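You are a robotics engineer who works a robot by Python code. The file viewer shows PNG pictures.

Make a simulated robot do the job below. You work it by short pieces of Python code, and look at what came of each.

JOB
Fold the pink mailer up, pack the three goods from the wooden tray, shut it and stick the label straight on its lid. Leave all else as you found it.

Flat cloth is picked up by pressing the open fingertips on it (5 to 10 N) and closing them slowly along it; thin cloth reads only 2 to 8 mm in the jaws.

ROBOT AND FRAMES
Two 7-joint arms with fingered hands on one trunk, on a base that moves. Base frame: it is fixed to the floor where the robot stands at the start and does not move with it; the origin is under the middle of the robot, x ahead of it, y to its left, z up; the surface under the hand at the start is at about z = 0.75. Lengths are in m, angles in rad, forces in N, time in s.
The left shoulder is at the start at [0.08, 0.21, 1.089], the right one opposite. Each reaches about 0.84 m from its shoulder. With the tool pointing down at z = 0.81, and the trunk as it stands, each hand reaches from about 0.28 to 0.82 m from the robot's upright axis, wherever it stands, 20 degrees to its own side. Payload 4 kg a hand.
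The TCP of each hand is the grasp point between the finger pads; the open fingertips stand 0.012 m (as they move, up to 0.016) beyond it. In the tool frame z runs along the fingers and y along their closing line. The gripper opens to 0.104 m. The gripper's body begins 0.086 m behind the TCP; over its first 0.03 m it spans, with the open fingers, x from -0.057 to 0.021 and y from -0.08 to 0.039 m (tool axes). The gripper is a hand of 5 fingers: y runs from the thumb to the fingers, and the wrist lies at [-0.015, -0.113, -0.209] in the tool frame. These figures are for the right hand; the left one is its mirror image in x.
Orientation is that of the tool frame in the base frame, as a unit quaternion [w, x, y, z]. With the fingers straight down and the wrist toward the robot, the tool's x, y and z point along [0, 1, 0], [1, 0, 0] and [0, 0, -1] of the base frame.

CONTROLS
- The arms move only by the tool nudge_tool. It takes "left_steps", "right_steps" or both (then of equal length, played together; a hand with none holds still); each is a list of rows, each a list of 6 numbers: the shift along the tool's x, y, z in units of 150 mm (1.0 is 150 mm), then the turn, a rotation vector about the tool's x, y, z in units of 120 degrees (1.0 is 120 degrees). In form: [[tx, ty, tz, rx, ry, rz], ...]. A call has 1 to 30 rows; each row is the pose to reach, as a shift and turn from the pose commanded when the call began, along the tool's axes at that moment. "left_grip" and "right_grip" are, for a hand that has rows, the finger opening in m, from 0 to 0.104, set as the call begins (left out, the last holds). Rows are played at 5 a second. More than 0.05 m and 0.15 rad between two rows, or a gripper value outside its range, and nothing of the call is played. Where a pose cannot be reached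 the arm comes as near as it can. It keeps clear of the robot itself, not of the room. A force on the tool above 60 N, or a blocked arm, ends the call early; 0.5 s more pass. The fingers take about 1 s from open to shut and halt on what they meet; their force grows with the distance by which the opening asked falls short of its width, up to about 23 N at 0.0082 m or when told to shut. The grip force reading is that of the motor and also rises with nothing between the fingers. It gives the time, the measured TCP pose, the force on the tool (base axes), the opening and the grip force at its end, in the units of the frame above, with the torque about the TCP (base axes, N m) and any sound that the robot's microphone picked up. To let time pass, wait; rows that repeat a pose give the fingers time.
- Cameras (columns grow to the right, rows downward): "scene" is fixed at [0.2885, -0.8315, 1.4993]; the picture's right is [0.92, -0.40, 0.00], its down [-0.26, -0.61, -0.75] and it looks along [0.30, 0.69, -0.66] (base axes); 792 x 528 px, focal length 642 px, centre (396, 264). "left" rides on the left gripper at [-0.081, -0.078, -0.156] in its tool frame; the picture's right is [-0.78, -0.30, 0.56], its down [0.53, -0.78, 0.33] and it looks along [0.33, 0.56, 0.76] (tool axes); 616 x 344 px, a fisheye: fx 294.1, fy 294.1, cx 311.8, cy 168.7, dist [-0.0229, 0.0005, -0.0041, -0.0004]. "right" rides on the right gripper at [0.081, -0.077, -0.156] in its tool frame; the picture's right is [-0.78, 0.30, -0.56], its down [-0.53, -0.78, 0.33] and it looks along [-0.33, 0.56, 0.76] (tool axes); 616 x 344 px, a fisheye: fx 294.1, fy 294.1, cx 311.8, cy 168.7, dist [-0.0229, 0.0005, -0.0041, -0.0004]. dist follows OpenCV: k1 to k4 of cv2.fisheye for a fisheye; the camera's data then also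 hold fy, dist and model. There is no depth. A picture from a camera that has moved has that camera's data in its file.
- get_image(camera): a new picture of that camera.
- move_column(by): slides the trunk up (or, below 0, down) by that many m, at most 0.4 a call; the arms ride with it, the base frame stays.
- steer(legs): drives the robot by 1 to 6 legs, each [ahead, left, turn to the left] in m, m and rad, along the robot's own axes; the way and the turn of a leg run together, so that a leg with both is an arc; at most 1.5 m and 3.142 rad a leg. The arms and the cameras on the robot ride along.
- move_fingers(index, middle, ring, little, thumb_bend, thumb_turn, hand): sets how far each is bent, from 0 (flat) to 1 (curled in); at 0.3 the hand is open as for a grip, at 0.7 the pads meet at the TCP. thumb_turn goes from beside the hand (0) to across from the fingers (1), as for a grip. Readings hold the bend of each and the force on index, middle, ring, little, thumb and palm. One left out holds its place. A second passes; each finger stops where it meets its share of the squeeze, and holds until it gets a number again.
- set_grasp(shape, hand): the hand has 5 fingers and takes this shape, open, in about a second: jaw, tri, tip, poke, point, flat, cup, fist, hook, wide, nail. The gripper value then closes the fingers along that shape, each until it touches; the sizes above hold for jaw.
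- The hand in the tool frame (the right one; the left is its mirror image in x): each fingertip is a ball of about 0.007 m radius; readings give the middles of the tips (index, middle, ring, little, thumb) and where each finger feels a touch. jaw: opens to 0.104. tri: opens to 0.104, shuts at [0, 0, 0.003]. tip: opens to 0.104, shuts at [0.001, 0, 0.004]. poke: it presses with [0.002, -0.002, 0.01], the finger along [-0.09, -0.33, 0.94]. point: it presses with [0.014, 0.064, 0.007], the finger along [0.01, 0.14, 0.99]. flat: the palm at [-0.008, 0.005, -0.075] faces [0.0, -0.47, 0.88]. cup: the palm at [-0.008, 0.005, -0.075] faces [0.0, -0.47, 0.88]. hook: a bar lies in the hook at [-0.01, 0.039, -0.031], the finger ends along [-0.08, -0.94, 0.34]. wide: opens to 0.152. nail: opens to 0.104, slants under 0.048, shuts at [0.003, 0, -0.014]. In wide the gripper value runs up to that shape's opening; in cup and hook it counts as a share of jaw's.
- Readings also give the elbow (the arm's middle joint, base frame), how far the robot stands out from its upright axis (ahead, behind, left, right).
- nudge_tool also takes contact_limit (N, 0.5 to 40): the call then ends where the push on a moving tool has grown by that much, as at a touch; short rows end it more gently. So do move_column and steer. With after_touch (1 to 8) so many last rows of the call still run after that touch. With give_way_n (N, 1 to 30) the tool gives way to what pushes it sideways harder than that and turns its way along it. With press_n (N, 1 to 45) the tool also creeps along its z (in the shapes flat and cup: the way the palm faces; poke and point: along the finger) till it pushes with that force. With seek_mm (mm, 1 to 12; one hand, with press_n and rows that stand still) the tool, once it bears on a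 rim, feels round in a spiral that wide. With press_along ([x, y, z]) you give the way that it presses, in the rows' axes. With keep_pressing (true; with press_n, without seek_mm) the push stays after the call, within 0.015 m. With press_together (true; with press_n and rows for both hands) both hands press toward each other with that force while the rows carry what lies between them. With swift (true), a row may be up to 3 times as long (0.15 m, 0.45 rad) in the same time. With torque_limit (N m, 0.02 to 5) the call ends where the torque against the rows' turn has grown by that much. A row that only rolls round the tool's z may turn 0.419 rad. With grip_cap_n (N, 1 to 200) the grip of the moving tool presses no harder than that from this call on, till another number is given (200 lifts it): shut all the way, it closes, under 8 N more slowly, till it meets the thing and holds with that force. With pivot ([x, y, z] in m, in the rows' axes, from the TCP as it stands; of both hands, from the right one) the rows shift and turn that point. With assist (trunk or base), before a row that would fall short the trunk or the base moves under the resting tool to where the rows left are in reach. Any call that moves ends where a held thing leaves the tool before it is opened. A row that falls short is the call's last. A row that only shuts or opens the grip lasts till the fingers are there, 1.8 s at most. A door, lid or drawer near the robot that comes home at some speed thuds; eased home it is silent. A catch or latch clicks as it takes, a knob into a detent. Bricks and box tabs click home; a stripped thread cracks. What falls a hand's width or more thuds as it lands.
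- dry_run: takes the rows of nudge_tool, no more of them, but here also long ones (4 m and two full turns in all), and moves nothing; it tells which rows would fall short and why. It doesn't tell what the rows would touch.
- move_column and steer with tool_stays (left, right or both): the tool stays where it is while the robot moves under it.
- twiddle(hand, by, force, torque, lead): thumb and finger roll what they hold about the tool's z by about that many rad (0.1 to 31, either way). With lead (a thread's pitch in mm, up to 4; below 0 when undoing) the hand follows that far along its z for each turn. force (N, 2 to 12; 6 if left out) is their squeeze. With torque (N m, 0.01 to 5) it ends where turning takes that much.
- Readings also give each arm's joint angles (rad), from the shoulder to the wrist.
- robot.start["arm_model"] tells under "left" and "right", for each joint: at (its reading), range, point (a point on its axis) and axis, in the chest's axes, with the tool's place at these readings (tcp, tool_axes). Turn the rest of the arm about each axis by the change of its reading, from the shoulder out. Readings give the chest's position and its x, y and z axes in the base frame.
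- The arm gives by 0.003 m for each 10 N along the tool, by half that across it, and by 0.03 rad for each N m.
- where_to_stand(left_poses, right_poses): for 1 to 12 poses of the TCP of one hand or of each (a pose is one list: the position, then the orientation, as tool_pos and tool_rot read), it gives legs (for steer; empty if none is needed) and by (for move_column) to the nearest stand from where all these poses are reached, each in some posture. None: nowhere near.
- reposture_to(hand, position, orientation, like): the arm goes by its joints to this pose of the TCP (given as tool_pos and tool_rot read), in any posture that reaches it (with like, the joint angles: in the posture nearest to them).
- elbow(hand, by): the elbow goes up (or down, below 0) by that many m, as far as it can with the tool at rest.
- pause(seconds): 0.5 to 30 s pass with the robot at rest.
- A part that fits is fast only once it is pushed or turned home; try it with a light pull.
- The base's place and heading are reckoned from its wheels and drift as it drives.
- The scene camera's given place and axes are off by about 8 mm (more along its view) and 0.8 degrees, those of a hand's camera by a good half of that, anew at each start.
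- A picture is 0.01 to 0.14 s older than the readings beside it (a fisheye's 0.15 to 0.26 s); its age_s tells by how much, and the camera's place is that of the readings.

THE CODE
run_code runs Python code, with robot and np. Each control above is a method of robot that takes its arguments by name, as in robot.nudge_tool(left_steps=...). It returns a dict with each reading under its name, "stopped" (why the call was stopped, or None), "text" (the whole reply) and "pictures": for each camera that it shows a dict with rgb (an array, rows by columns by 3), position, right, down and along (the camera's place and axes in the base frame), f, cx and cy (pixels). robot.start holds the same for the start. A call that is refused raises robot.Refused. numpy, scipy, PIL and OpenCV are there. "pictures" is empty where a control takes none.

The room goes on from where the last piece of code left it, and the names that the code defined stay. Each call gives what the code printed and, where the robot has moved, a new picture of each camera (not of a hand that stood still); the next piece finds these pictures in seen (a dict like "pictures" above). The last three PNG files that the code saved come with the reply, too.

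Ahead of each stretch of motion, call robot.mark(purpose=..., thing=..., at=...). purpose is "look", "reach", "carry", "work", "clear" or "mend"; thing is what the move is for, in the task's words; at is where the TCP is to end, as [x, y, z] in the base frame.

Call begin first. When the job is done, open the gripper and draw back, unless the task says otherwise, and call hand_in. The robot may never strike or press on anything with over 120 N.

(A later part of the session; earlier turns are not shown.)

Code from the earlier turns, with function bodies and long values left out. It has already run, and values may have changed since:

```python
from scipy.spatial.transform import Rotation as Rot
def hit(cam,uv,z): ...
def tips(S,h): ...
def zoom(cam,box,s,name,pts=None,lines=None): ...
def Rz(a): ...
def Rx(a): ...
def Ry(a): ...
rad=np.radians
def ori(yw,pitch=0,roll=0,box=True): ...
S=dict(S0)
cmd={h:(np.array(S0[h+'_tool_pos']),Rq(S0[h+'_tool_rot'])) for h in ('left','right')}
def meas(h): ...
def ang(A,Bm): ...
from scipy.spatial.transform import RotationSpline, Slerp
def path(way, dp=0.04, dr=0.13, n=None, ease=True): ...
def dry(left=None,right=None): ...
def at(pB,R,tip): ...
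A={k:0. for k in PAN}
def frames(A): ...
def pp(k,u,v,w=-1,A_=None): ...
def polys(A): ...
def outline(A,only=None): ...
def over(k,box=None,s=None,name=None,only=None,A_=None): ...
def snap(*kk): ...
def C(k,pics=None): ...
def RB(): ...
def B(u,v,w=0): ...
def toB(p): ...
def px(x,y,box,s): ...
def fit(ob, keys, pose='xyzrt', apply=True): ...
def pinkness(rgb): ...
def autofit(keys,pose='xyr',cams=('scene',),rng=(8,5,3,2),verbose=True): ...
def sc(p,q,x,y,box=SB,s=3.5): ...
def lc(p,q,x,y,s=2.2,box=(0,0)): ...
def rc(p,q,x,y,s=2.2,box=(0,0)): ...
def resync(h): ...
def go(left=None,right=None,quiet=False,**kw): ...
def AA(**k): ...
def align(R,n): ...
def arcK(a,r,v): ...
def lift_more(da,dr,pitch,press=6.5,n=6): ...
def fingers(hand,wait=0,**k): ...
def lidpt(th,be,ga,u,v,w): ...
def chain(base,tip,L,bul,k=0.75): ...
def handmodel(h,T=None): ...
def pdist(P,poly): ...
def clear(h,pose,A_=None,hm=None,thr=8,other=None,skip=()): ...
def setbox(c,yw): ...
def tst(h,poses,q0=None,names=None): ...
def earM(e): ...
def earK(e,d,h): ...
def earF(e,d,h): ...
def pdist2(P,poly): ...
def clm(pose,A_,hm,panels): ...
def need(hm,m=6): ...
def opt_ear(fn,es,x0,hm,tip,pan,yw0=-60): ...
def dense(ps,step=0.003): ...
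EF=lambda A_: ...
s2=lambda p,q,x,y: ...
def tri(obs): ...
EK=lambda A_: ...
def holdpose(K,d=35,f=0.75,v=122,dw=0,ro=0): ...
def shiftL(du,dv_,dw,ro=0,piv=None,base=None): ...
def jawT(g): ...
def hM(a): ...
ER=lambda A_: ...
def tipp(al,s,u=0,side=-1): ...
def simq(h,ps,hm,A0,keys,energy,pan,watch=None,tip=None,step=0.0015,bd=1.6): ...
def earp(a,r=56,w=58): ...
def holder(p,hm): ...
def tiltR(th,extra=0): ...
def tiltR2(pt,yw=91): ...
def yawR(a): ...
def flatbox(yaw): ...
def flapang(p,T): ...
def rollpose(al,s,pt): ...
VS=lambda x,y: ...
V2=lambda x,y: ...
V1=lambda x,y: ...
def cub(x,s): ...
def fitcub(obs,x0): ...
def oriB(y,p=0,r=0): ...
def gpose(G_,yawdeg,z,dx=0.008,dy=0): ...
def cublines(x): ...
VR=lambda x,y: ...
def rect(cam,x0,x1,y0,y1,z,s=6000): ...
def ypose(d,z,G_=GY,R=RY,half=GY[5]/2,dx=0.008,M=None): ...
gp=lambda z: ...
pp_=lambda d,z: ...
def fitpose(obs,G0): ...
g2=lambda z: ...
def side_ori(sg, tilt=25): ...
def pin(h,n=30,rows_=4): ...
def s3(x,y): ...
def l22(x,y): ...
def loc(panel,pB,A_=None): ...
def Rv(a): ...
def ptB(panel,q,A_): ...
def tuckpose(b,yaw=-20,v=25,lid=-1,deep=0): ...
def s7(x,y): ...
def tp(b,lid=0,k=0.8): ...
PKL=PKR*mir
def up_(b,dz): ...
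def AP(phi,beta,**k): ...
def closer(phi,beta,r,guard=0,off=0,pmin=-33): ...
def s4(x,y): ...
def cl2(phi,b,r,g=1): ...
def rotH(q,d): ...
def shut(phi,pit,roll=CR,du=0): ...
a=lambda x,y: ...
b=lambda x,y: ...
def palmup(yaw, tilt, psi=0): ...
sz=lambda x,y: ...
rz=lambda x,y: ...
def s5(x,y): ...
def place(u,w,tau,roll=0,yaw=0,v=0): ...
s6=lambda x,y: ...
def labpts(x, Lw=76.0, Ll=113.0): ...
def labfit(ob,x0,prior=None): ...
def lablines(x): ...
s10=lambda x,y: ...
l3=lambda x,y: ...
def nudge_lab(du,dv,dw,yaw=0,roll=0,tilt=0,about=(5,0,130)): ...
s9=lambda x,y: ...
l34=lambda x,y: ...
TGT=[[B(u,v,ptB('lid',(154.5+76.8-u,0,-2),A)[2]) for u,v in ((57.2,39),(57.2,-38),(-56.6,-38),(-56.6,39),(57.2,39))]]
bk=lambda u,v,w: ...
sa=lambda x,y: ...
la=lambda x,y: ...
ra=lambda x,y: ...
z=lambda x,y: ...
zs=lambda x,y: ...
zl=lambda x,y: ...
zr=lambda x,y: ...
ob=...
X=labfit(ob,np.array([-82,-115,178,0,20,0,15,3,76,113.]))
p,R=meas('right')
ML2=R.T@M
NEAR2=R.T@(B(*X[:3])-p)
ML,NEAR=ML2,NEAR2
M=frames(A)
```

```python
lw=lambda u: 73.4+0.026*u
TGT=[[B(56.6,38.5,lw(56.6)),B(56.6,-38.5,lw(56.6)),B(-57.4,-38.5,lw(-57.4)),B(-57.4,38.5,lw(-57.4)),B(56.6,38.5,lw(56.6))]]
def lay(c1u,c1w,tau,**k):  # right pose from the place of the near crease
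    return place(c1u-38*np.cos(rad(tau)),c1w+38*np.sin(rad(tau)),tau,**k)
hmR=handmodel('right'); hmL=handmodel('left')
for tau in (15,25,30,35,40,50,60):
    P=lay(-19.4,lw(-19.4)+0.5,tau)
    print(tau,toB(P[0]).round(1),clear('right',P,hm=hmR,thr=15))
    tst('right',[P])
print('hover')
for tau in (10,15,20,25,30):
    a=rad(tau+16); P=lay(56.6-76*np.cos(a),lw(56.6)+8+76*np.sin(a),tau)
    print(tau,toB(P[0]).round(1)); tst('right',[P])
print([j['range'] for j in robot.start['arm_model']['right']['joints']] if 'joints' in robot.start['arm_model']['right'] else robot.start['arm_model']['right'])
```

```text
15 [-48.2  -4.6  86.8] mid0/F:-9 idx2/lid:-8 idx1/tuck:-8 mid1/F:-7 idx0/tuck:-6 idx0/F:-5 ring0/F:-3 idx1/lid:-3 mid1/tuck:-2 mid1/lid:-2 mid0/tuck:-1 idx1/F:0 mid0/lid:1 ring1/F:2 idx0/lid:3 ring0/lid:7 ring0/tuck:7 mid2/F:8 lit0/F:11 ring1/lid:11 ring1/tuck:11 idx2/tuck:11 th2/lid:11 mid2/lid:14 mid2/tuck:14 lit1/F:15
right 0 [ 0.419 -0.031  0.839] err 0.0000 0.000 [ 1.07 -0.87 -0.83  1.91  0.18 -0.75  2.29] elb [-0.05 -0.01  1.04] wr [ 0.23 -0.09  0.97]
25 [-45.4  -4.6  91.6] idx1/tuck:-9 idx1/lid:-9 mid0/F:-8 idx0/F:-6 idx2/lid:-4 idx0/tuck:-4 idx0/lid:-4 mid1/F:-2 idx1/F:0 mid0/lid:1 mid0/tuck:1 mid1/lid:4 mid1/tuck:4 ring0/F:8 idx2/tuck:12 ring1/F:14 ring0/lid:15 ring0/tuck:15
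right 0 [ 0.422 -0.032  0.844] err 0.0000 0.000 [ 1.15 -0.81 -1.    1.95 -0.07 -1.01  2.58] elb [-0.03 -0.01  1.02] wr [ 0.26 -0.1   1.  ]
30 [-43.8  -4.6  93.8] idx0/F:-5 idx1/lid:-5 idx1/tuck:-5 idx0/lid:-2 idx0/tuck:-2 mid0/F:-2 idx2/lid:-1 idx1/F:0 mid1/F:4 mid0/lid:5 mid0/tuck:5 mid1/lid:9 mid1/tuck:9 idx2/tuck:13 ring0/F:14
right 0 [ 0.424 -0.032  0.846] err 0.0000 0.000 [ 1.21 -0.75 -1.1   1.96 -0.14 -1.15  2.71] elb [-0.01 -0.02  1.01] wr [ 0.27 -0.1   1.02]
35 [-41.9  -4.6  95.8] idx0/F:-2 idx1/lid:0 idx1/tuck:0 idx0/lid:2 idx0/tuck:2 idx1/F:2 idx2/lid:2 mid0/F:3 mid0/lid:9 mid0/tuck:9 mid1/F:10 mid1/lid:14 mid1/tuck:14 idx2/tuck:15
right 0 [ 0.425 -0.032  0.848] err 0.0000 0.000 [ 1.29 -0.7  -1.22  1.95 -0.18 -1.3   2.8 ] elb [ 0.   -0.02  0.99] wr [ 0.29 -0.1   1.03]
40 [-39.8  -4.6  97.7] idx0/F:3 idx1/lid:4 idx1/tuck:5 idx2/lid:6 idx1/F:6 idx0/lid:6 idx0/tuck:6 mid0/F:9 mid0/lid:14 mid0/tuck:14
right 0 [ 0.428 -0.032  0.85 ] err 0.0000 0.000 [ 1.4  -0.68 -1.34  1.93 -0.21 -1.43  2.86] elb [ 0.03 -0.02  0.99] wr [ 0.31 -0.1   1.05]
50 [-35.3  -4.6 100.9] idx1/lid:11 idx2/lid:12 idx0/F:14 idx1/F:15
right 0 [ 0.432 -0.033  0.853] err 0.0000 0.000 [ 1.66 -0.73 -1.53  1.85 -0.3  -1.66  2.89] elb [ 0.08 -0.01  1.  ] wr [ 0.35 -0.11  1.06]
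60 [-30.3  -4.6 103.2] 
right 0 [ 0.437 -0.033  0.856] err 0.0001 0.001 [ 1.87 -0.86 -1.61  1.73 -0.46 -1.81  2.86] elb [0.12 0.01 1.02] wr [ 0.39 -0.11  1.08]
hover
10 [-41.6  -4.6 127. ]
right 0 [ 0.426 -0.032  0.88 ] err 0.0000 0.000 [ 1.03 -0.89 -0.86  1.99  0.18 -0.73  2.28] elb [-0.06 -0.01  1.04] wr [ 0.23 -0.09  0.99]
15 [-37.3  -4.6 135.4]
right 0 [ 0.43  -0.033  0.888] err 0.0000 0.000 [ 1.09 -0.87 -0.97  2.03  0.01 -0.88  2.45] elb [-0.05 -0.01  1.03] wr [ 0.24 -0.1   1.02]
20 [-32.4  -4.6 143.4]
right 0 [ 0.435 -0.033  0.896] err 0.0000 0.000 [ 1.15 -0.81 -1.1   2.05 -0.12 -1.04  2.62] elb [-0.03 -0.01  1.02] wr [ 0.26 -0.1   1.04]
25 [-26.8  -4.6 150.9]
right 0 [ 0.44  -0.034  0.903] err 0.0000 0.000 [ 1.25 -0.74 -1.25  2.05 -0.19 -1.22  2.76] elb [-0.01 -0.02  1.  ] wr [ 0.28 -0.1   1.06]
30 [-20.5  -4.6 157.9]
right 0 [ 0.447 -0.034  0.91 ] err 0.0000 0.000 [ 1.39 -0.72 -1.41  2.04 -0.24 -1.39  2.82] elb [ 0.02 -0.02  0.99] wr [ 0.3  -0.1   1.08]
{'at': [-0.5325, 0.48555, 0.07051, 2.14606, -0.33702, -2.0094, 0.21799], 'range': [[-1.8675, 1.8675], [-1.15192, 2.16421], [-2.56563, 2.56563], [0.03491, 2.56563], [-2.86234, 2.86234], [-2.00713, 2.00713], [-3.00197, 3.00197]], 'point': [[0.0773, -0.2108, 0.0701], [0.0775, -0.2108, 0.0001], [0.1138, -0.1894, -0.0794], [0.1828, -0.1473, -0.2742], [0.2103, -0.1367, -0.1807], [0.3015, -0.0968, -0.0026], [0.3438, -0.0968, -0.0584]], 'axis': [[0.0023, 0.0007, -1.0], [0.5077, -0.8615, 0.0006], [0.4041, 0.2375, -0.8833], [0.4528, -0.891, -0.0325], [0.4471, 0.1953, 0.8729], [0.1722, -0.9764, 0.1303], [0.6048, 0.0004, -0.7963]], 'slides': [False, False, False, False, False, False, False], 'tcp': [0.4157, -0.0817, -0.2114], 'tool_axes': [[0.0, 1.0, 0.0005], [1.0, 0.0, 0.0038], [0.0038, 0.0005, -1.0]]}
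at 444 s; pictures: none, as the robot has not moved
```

```python
def labB(P,b1=15.2,b2=0.4):
    p,R=P; M=RB().T@R@ML; c=toB(p+R@NEAR); out=[]
    for b in (0,b1,b2,None):
        out.append([c+M[:,1]*38.5,c-M[:,1]*38.5])
        if b is None: break
        M=M@Ry(rad(b)); c=c+M[:,0]*38
    return np.array(out)
tau=22; a=rad(tau+16.5)
H=lay(56.6-76*np.cos(a),lw(56.6)+10+76*np.sin(a),tau)
p,R=cmd['right']
mid=((p+H[0])/2+np.array([0,0,0.004]),Slerp([0,1],Rot.from_matrix([R,H[1]]))(0.5).as_matrix())
PR=path([cmd['right'],mid,H],n=9)
for P in PR: print(labB(P)[3].round(0).tolist())
resync('left'); RT=ori(-78,12)
tl=toB(cmd['left'][0]+cmd['left'][1]@PKL); print(tl)
PL=path([cmd['left'],at((tl[0]+2,tl[1]+4,tl[2]+14),RT,PKL),at((82,60,108),RT,PKL)],n=6); PL+= [PL[-1]]*3
for a_,b_ in zip(PL,PR): print(toB(a_[0]+a_[1]@PKL).round(0),clear('left',a_,hm=hmL,thr=5,other=(hmR,b_)))
dry(PL,PR)
```

```text
[[-0.0, -48.0, 114.0], [8.0, -123.0, 104.0]]
[[7.0, -37.0, 112.0], [14.0, -113.0, 103.0]]
[[15.0, -24.0, 109.0], [21.0, -101.0, 101.0]]
[[24.0, -12.0, 106.0], [29.0, -89.0, 100.0]]
[[32.0, -0.0, 102.0], [36.0, -77.0, 97.0]]
[[40.0, 12.0, 98.0], [43.0, -65.0, 94.0]]
[[48.0, 24.0, 93.0], [49.0, -53.0, 91.0]]
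[[54.0, 34.0, 88.0], [55.0, -43.0, 88.0]]
[[57.0, 39.0, 86.0], [57.0, -38.0, 86.0]]
[59.66789013  3.28932097 81.16987702]
[60.  5. 88.] 
[63. 10. 97.] 
[ 67.  20. 103.] 
[ 73.  35. 106.] 
[ 79.  51. 108.] 
[ 82.  60. 108.] 
[ 82.  60. 108.] 
[ 82.  60. 108.] 
[ 82.  60. 108.] 
every row is in reach
left fingertips at the last pose, as now bent (base frame): [[0.557, 0.019, 0.858], [0.566, 0.034, 0.906], [0.582, 0.04, 0.915], [0.593, 0.044, 0.92], [0.551, 0.03, 0.901]]
right fingertips at the last pose, as now bent (base frame): [[0.439, -0.031, 0.893], [0.39, -0.039, 0.918], [0.38, -0.027, 0.928], [0.372, -0.017, 0.933], [0.442, -0.034, 0.907]]
at 444 s; pictures: scene
```

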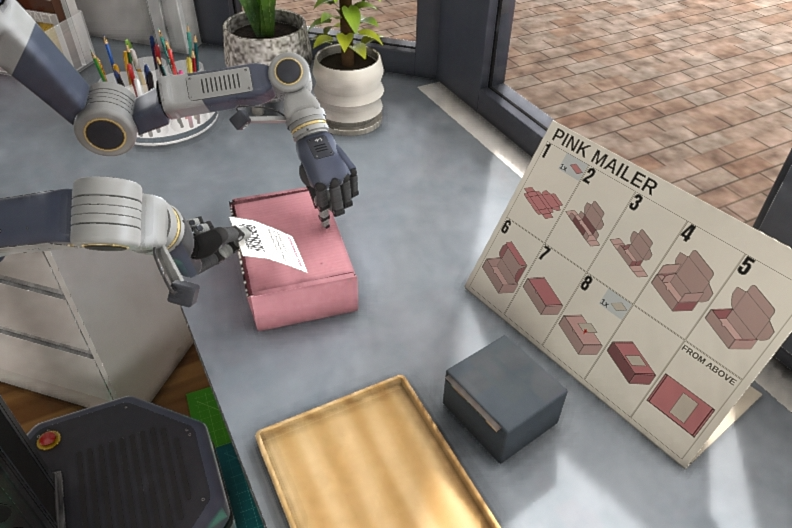

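```python
robot.mark(purpose='mend',thing='label',at=[float(x) for x in H[0]])
go(left=PL,right=PR)
snap('scene','right','left')
print(S['right_fingertips'],S['right_finger forces'],S['right_joint angles'])
zoom(C('scene'),(240,175,360,275),10,'z.png',lines=TGT); zoom(C('left'),(280,0,616,344),3,'l.png',lines=TGT+outline(A,['lid']))
```

```text
t 446.4 stopped: None
left B [ 84.1  61.9 110.7] xyz [0.5584 0.0193 0.8632] F [0.4, 0.5, 0.4] gap 0.0001 ff [0.0, 0.0, 0.0, 0.0, 0.0, 0.0] elb [0.2651, 0.2094, 0.9815] err [ 0.3  0.  -0.1] 0.01
right B [-29.1  -3.  149.6] xyz [ 0.4384 -0.0318  0.9021] F [0.0, 0.1, 0.8] gap 0.0036 ff [0.6, 0.0, 0.1, 0.0, 0.1, 0.0] elb [-0.0011, 0.0341, 1.0645] err [0.9 1.6 0.6] 0.005
  > right_touch: [[0.0, 0.0041, 0.0049], -, -, -, -]
  > left joints allow a turn about the tool's z of: [0.873, -3.665]
  > right joints allow a turn about the tool's z of: [1.571, 0.0]
  > stops so far: 1, the hardest at 63 N
[[0.0009, 0.0096, 0.0025], [-0.0093, -0.0032, -0.0493], [-0.0253, -0.0069, -0.058], [-0.0366, -0.0075, -0.0633], [-0.0006, -0.005, 0.0013]] [0.6, 0.0, 0.1, 0.0, 0.1, 0.0] [1.302, -0.995, -1.1, 2.072, -0.178, -1.084, 2.428]
at 446 s; pictures: scene, right, left, z.png, l.png
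```

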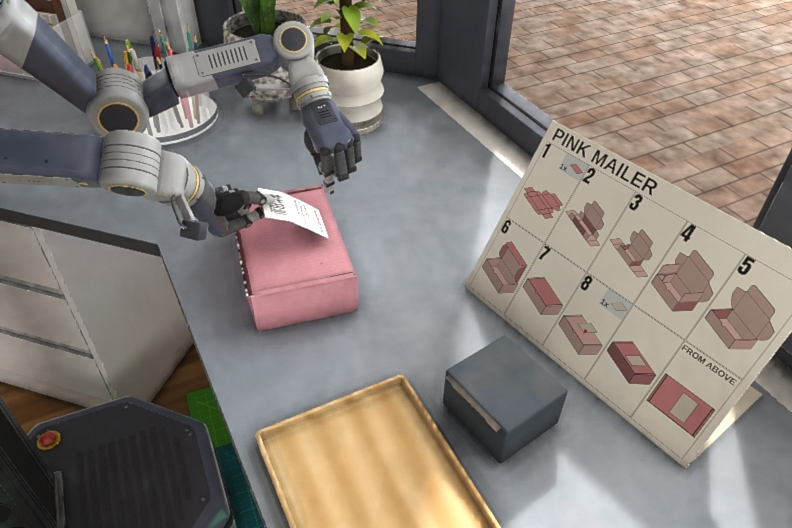

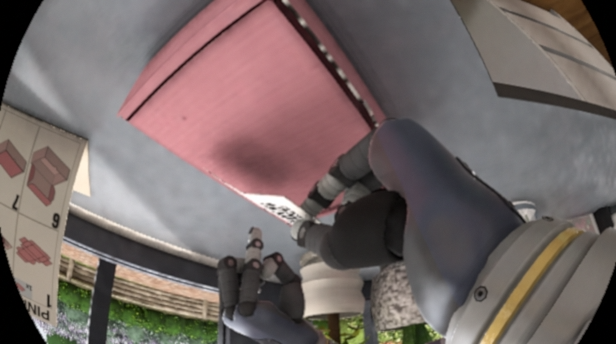

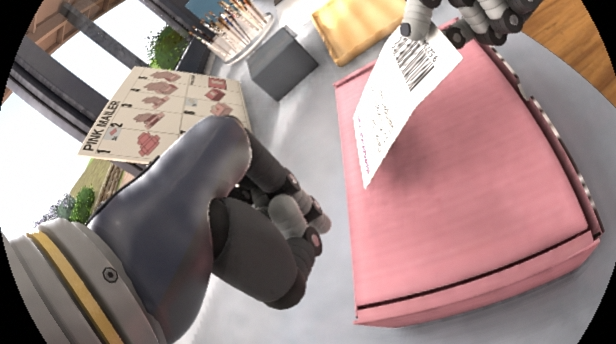

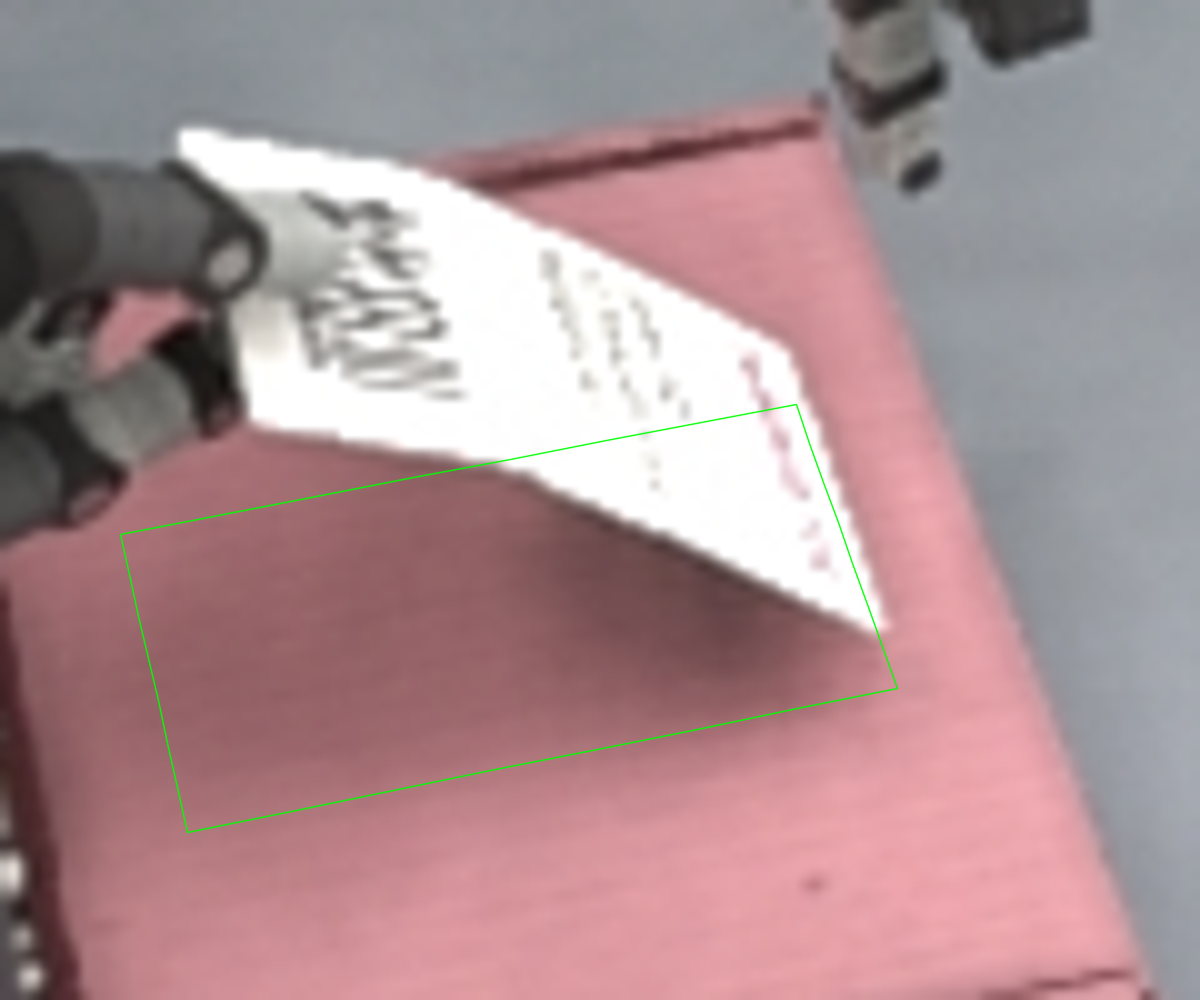

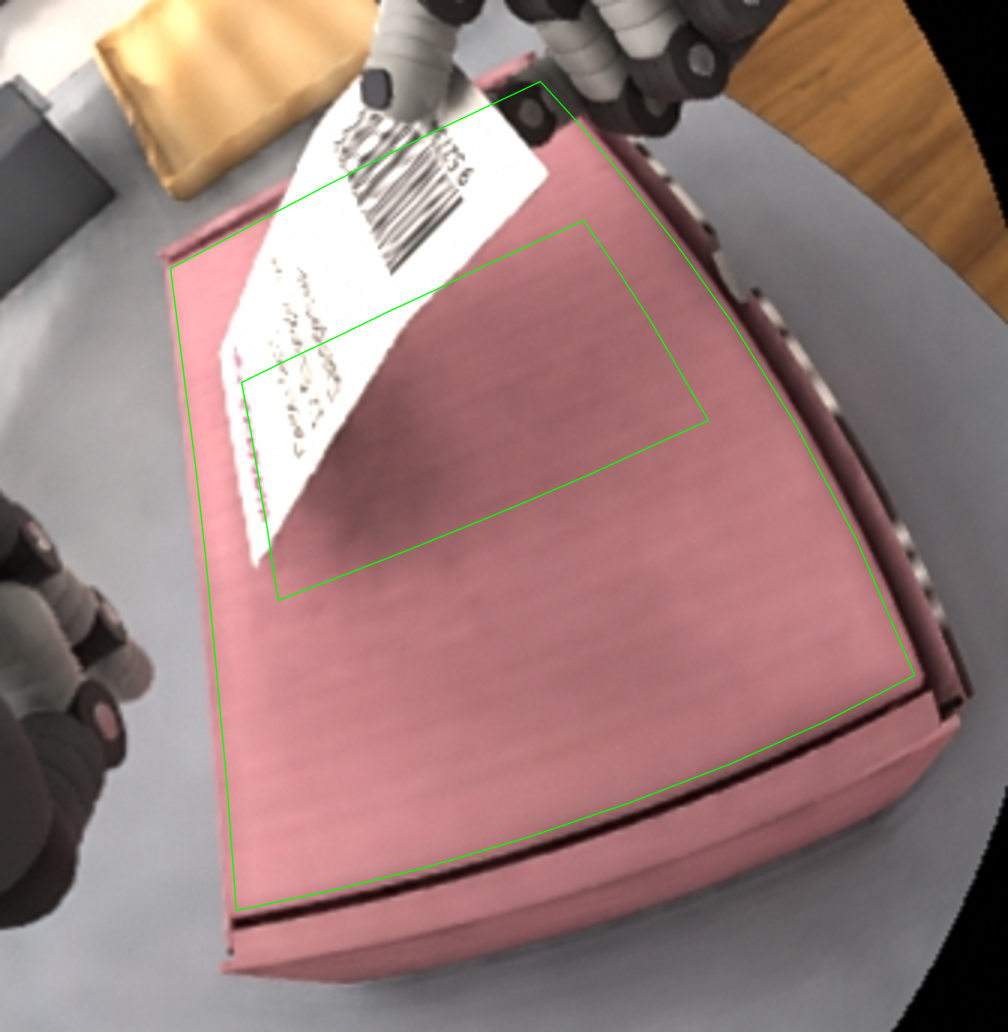

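```python
zs=lambda x,y: px(x,y,(240,175),10); zl=lambda x,y: px(x,y,(280,0),3)
ob=[('scene',0,0,zs(178,130)),('scene',0,1,zs(251,421)),('scene',3,0,zs(789,347)),('scene',3,1,zs(888,632)),('scene',1,0,zs(440,172)),('scene',1,1,zs(515,467)),
('left',3,1,zl(220,352)),('left',3,0,zl(256,567)),('left',0,0,zl(549,174)),('left',1,0,zl(408,321)),('left',1,1,zl(316,127))]
X=labfit(ob,np.array([-37,0,147,0,22,0,16,1,76.5,113.5]))
print(labB(meas('right'))[[0,3]].round(1).tolist())
zoom(C('scene'),(215,170,415,340),6.3,'z1.png',lines=outline(A,['lid']))
zoom(C('left'),(320,60,616,344),4,'l.png')
```

```text
near [-38.5  -3.8 152. ] yaw/tilt/roll [ 1.1 23.8  0.6] bends [15.4  0. ] size [ 76.5 114.4] res [0.5 0.5 0.6 0.3 3.7 2.  0.2 0.1 0.2 0.8 0.3]
[[[-39.1, 34.5, 152.4], [-38.0, -42.0, 151.6]], [[54.9, 36.4, 88.8], [56.0, -40.1, 88.0]]]
[[[-37.3, 40.2, 147.1], [-37.4, -36.8, 147.0]], [[58.0, 40.1, 86.3], [57.9, -36.9, 86.2]]]
at 446 s; pictures: z1.png, l.png
```

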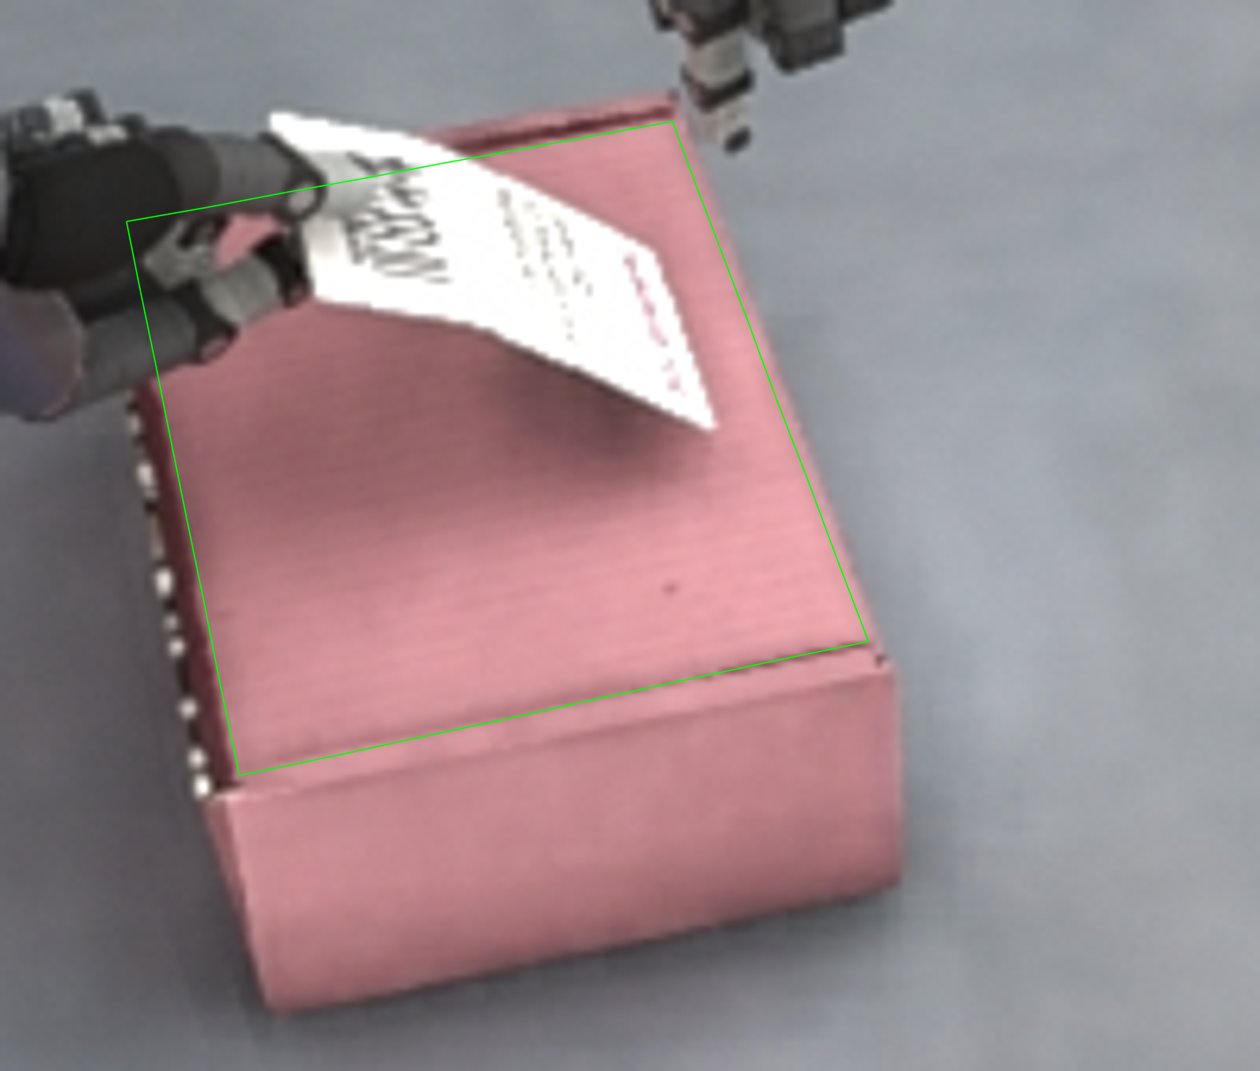

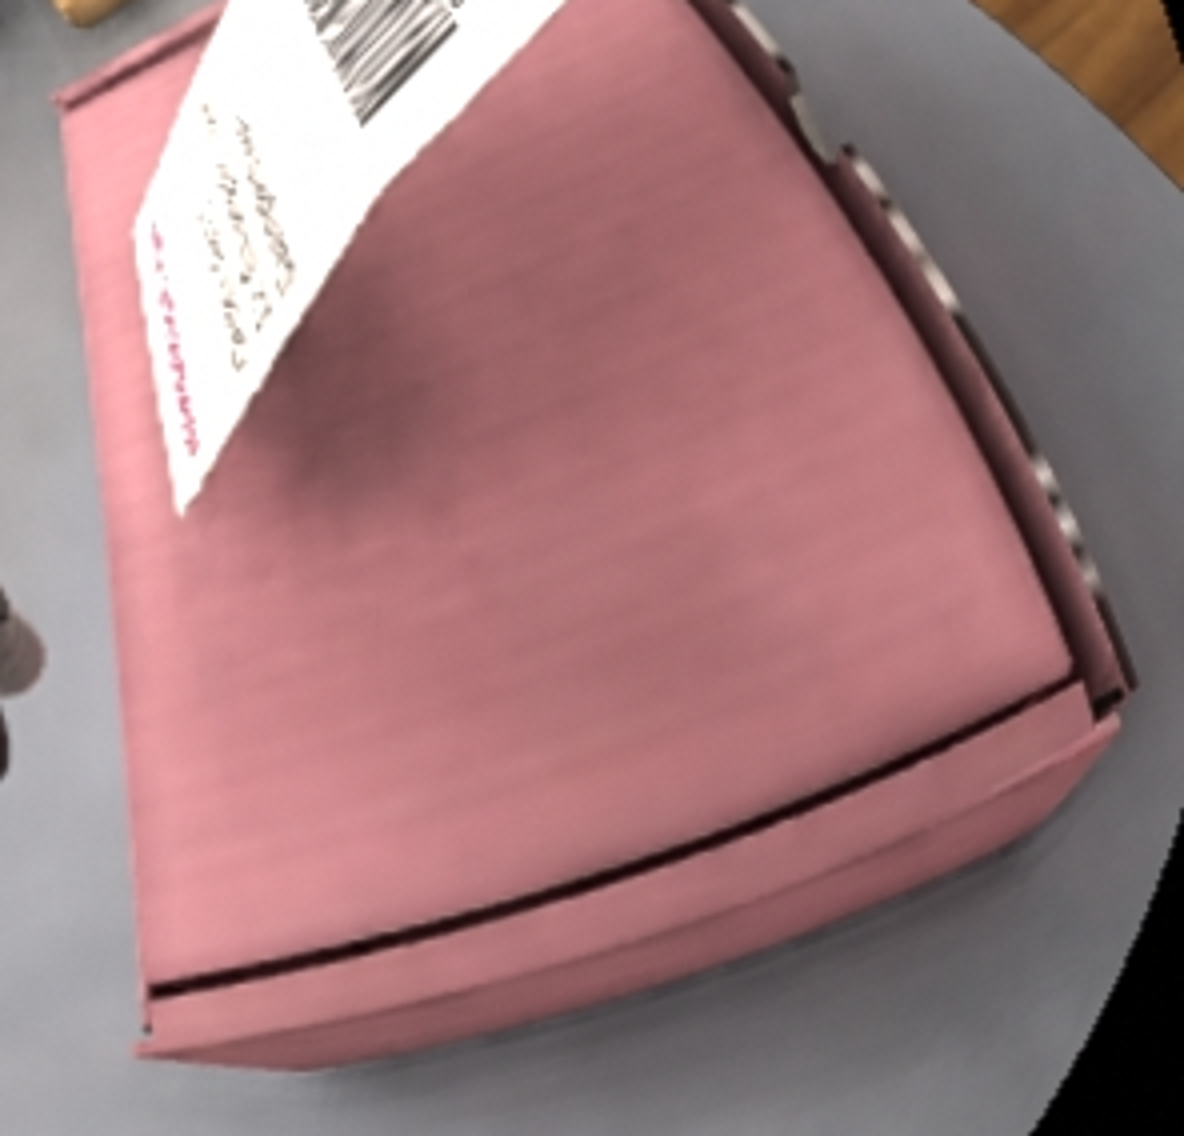

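```python
ob2=[o for o in ob if not (o[0]=='scene' and o[1]==1)]
X=labfit(ob2,np.array([-37,0,147,0,22,0,16,1,76.5,113.5]))
cS,cL=C('scene'),C('left')
z6=lambda x,y:(cS,px(x,y,(215,170),6.3)); l4=lambda x,y:(cL,px(x,y,(320,60),4))
for nm,o in (('wallR hinge outer',[z6(893,668),l4(54,97)]),('lid hingeR',[z6(874,645),l4(63,113)]),('lid hingeL',[z6(682,117),l4(150,986)]),('wallL hinge outer',[z6(672,89),l4(135,1052)]),
  ('fl',[(cS,zs(789,347)),(cL,zl(256,567))]),('fr',[(cS,zs(888,632)),(cL,zl(220,352))]),('nl',[(cS,zs(178,130)),(cL,zl(549,174))])):
    Y,e_=tri(o); print(nm,toB(Y).round(1),e_)
print('kneeL',toB(hit(cL,px(1072,668,(320,60),4),B(0,0,71.4)[2])).round(1))
print('hingeL',toB(hit(cL,px(150,986,(320,60),4),B(0,0,75.4)[2])).round(1))
print('hingeR',toB(hit(cL,px(63,113,(320,60),4),B(0,0,75.4)[2])).round(1))
```

```text
near [-38.6  -3.5 152.2] yaw/tilt/roll [ 1.  23.9  0.5] bends [15.3  0. ] size [ 76.3 114.4] res [0.6 0.2 0.7 0.2 0.3 0.2 0.2 0.6 0.3]
[[[-39.1, 34.7, 152.5], [-38.1, -41.6, 151.8]], [[54.8, 36.5, 88.9], [55.8, -39.8, 88.2]]]
wallR hinge outer [  79.2 -123.7   75. ] [np.float64(0.1), np.float64(0.2)]
lid hingeR [  77.  -114.3   74.8] [np.float64(0.1), np.float64(0.2)]
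lid hingeL [ 78.8 113.9  73.4] [np.float64(0.4), np.float64(1.3)]
wallL hinge outer [ 79.5 125.3  76. ] [np.float64(0.2), np.float64(0.5)]
fl [55.5 36.3 88.6] [np.float64(0.2), np.float64(0.7)]
fr [ 55.8 -39.7  88. ] [np.float64(0.1), np.float64(0.1)]
nl [-38.6  34.8 152.5] [np.float64(0.2), np.float64(0.8)]
kneeL [-78.2 114.3  71.4]
hingeL [ 76.7 114.3  75.4]
hingeR [  76.5 -113.4   75.4]
at 446 s; pictures: none, as the robot has not moved
```

```python
p,R=meas('right')
M=RB()@Rz(rad(X[3]))@Ry(rad(X[4]))@Rx(rad(X[5]))
ML=R.T@M; NEAR=R.T@(B(*X[:3])-p)
print('cmd-meas',np.round((cmd['right'][0]-p)@RB()*1000,1),np.degrees(ang(cmd['right'][1],R)))
FU=56.6; a0=39.2
def arc(a,tau,r=76.2,dw=0): return lay(FU-r*np.cos(rad(a)),lw(FU)+0.3+dw+r*np.sin(rad(a)),tau,v=0.2)
PR=[arc(a0,23.9,76.2,10),arc(a0,23.9,76.2,5),arc(a0,24,76.2,1),arc(36,25.5,75.8),arc(30,28.5,75.5),arc(23,32,75.3),arc(16,35.5,75.3),arc(9.5,39,75.4),arc(4,42,75.6),arc(1,43.5,75.8),arc(0,44,75.8)]
for P in PR: print(toB(P[0]).round(1),clear('right',P,hm=hmR,thr=12))
RT=ori(-78,12)
PL=[cmd['left']]*3+path([cmd['left'],at((56,22,106),RT,PKL),at((40,1,93),RT,PKL)],n=8)
for u in (40,5,0,-5): print(u,clear('left',at((u,1,80),RT,PKL),hm=hmL,thr=12,other=(hmR,PR[-1])))
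dry(PL,PR)
tst('right',PR[::2])
```

```text
cmd-meas [-0.8 -1.7 -0.6] 0.2773806905425162
[-27.6   0.6 146.2] 
[-27.6   0.6 141.2] 
[-27.6   0.6 137.2] 
[-29.5   0.6 133.2] 
[-32.9   0.6 127.7] 
[-35.8   0.6 120.8] 
[-37.9   0.6 113.6] 
[-38.7   0.6 106.6] idx0/F:10
[-38.8   0.6 100.5] idx0/F:6 idx1/lid:7 idx2/lid:8 idx1/F:9 idx1/tuck:9 idx0/lid:9 idx0/tuck:9
[-38.6   0.6  97. ] idx0/F:4 idx1/lid:4 idx2/lid:5 idx1/tuck:6 idx1/F:7 idx0/lid:7 idx0/tuck:7 mid0/F:10
[-38.4   0.6  95.9] idx0/F:3 idx1/lid:3 idx2/lid:4 idx1/tuck:5 idx0/lid:6 idx0/tuck:6 idx1/F:6 mid0/F:9
40 idx2/lid:-2
5 idx2/lid:-1 th2/OTHER th2:21
0 idx2/lid:-1 th2/OTHER th2:17
-5 idx2/lid:-1 th2/OTHER th2:14
every row is in reach
left fingertips at the last pose, as now bent (base frame): [[0.508, -0.035, 0.843], [0.517, -0.02, 0.891], [0.533, -0.014, 0.899], [0.545, -0.009, 0.905], [0.503, -0.023, 0.885]]
right fingertips at the last pose, as now bent (base frame): [[0.427, -0.025, 0.84], [0.39, -0.033, 0.881], [0.385, -0.021, 0.893], [0.379, -0.011, 0.901], [0.435, -0.028, 0.853]]
right 0 [ 0.44  -0.028  0.899] err 0.0000 0.000 [ 1.32 -1.01 -1.12  2.04 -0.22 -1.05  2.45] elb [-0.    0.04  1.07] wr [ 0.27 -0.09  1.05]
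right 1 [ 0.44  -0.028  0.89 ] err 0.0000 0.000 [ 1.31 -0.99 -1.1   2.02 -0.19 -1.03  2.44] elb [-0.    0.03  1.06] wr [ 0.27 -0.09  1.04]
right 2 [ 0.435 -0.028  0.88 ] err 0.0000 0.000 [ 1.36 -1.01 -1.12  2.01 -0.26 -1.1   2.47] elb [0.01 0.04 1.07] wr [ 0.28 -0.09  1.05]
right 3 [ 0.43  -0.027  0.866] err 0.0000 0.000 [ 1.45 -1.04 -1.15  1.97 -0.35 -1.21  2.51] elb [0.03 0.05 1.07] wr [ 0.29 -0.09  1.05]
right 4 [ 0.429 -0.027  0.853] err 0.0000 0.000 [ 1.55 -1.05 -1.2   1.92 -0.44 -1.31  2.54] elb [0.05 0.05 1.08] wr [ 0.31 -0.1   1.05]
right 5 [ 0.43  -0.027  0.848] err 0.0000 0.000 [ 1.58 -1.05 -1.21  1.89 -0.47 -1.33  2.55] elb [0.06 0.05 1.08] wr [ 0.32 -0.1   1.05]
at 446 s; pictures: scene
```

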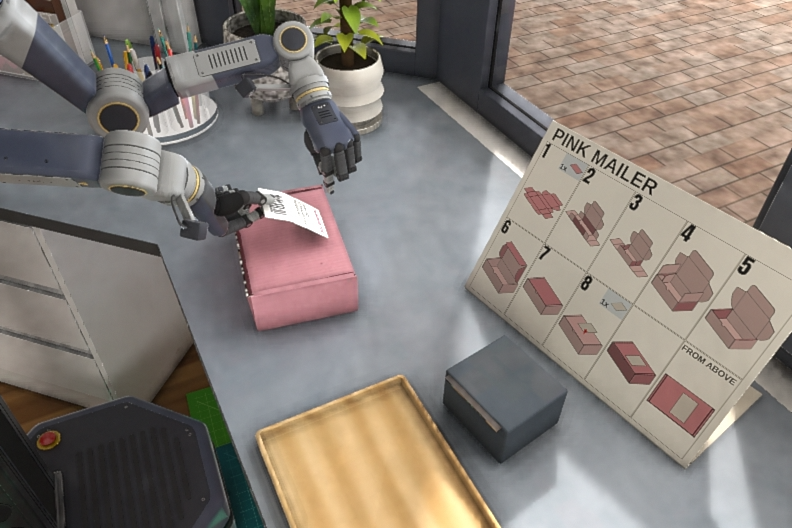

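```python
print('touch in label frame',(ML.T@(np.array(S['right_touch'][0])-NEAR)*1000).round(1),'idx',(ML.T@(np.array(S['right_fingertips'][0])-NEAR)*1000).round(1))
resync('right')
PR=[arc(a0,23.9,76.2,10),arc(a0,23.9,76.2,5),arc(a0,24,76.2,1),arc(36,25.5,75.8),arc(30,28.5,75.5),arc(23,32,75.3),arc(16,35.5,75.3),arc(10,39,75.4),arc(5.5,42,75.6),arc(3,43.5,75.8),arc(2,44,75.8)]
robot.mark(purpose='carry',thing='label',at=[float(x) for x in PR[-1][0]])
go(left=PL,right=PR)
snap('scene','right','left')
print(S['right_fingertips'],S['right_finger forces'],S['right_joint angles'])
zoom(C('scene'),(240,175,360,275),10,'z.png',lines=TGT); zoom(C('left'),(280,0,616,344),3,'l.png',lines=TGT+outline(A,['lid']))
zoom(C('right'),(100,40,400,290),4,'r.png')
```

```text
touch in label frame [14.8  2.9 -1.6] idx [13.6  2.1 -7.5]
t 448.9 stopped: None
left B [43.6  3.  93.6] xyz [ 0.5113 -0.0344  0.8461] F [0.1, -0.5, -0.8] gap 0.0001 ff [0.0, 0.0, 0.0, 0.0, 0.0, 0.0] elb [0.2254, 0.198, 0.9599] err [ 1.9 -0.  -2.2] 0.01
right B [-38.8  -0.7  99.2] xyz [ 0.429  -0.0284  0.8517] F [0.2, 0.4, -0.3] gap 0.0035 ff [0.5, 0.0, 0.0, 0.0, 0.1, 0.1] elb [0.0469, 0.0345, 1.0489] err [-0.6 -1.2  0.7] 0.007
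  > right_touch: [[0.0002, 0.0034, 0.0037], -, -, -, -]
  > left joints allow a turn about the tool's z of: [1.571, -4.014]
  > right joints allow a turn about the tool's z of: [1.222, -0.698]
  > stops so far: 1, the hardest at 63 N
[[0.0013, 0.0094, 0.0041], [-0.0093, -0.0032, -0.0493], [-0.0253, -0.0069, -0.058], [-0.0366, -0.0075, -0.0633], [-0.0006, -0.005, 0.0013]] [0.5, 0.0, 0.0, 0.0, 0.1, 0.1] [1.511, -0.941, -1.258, 1.922, -0.396, -1.384, 2.658]
at 449 s; pictures: scene, right, left, z.png, l.png, r.png
```

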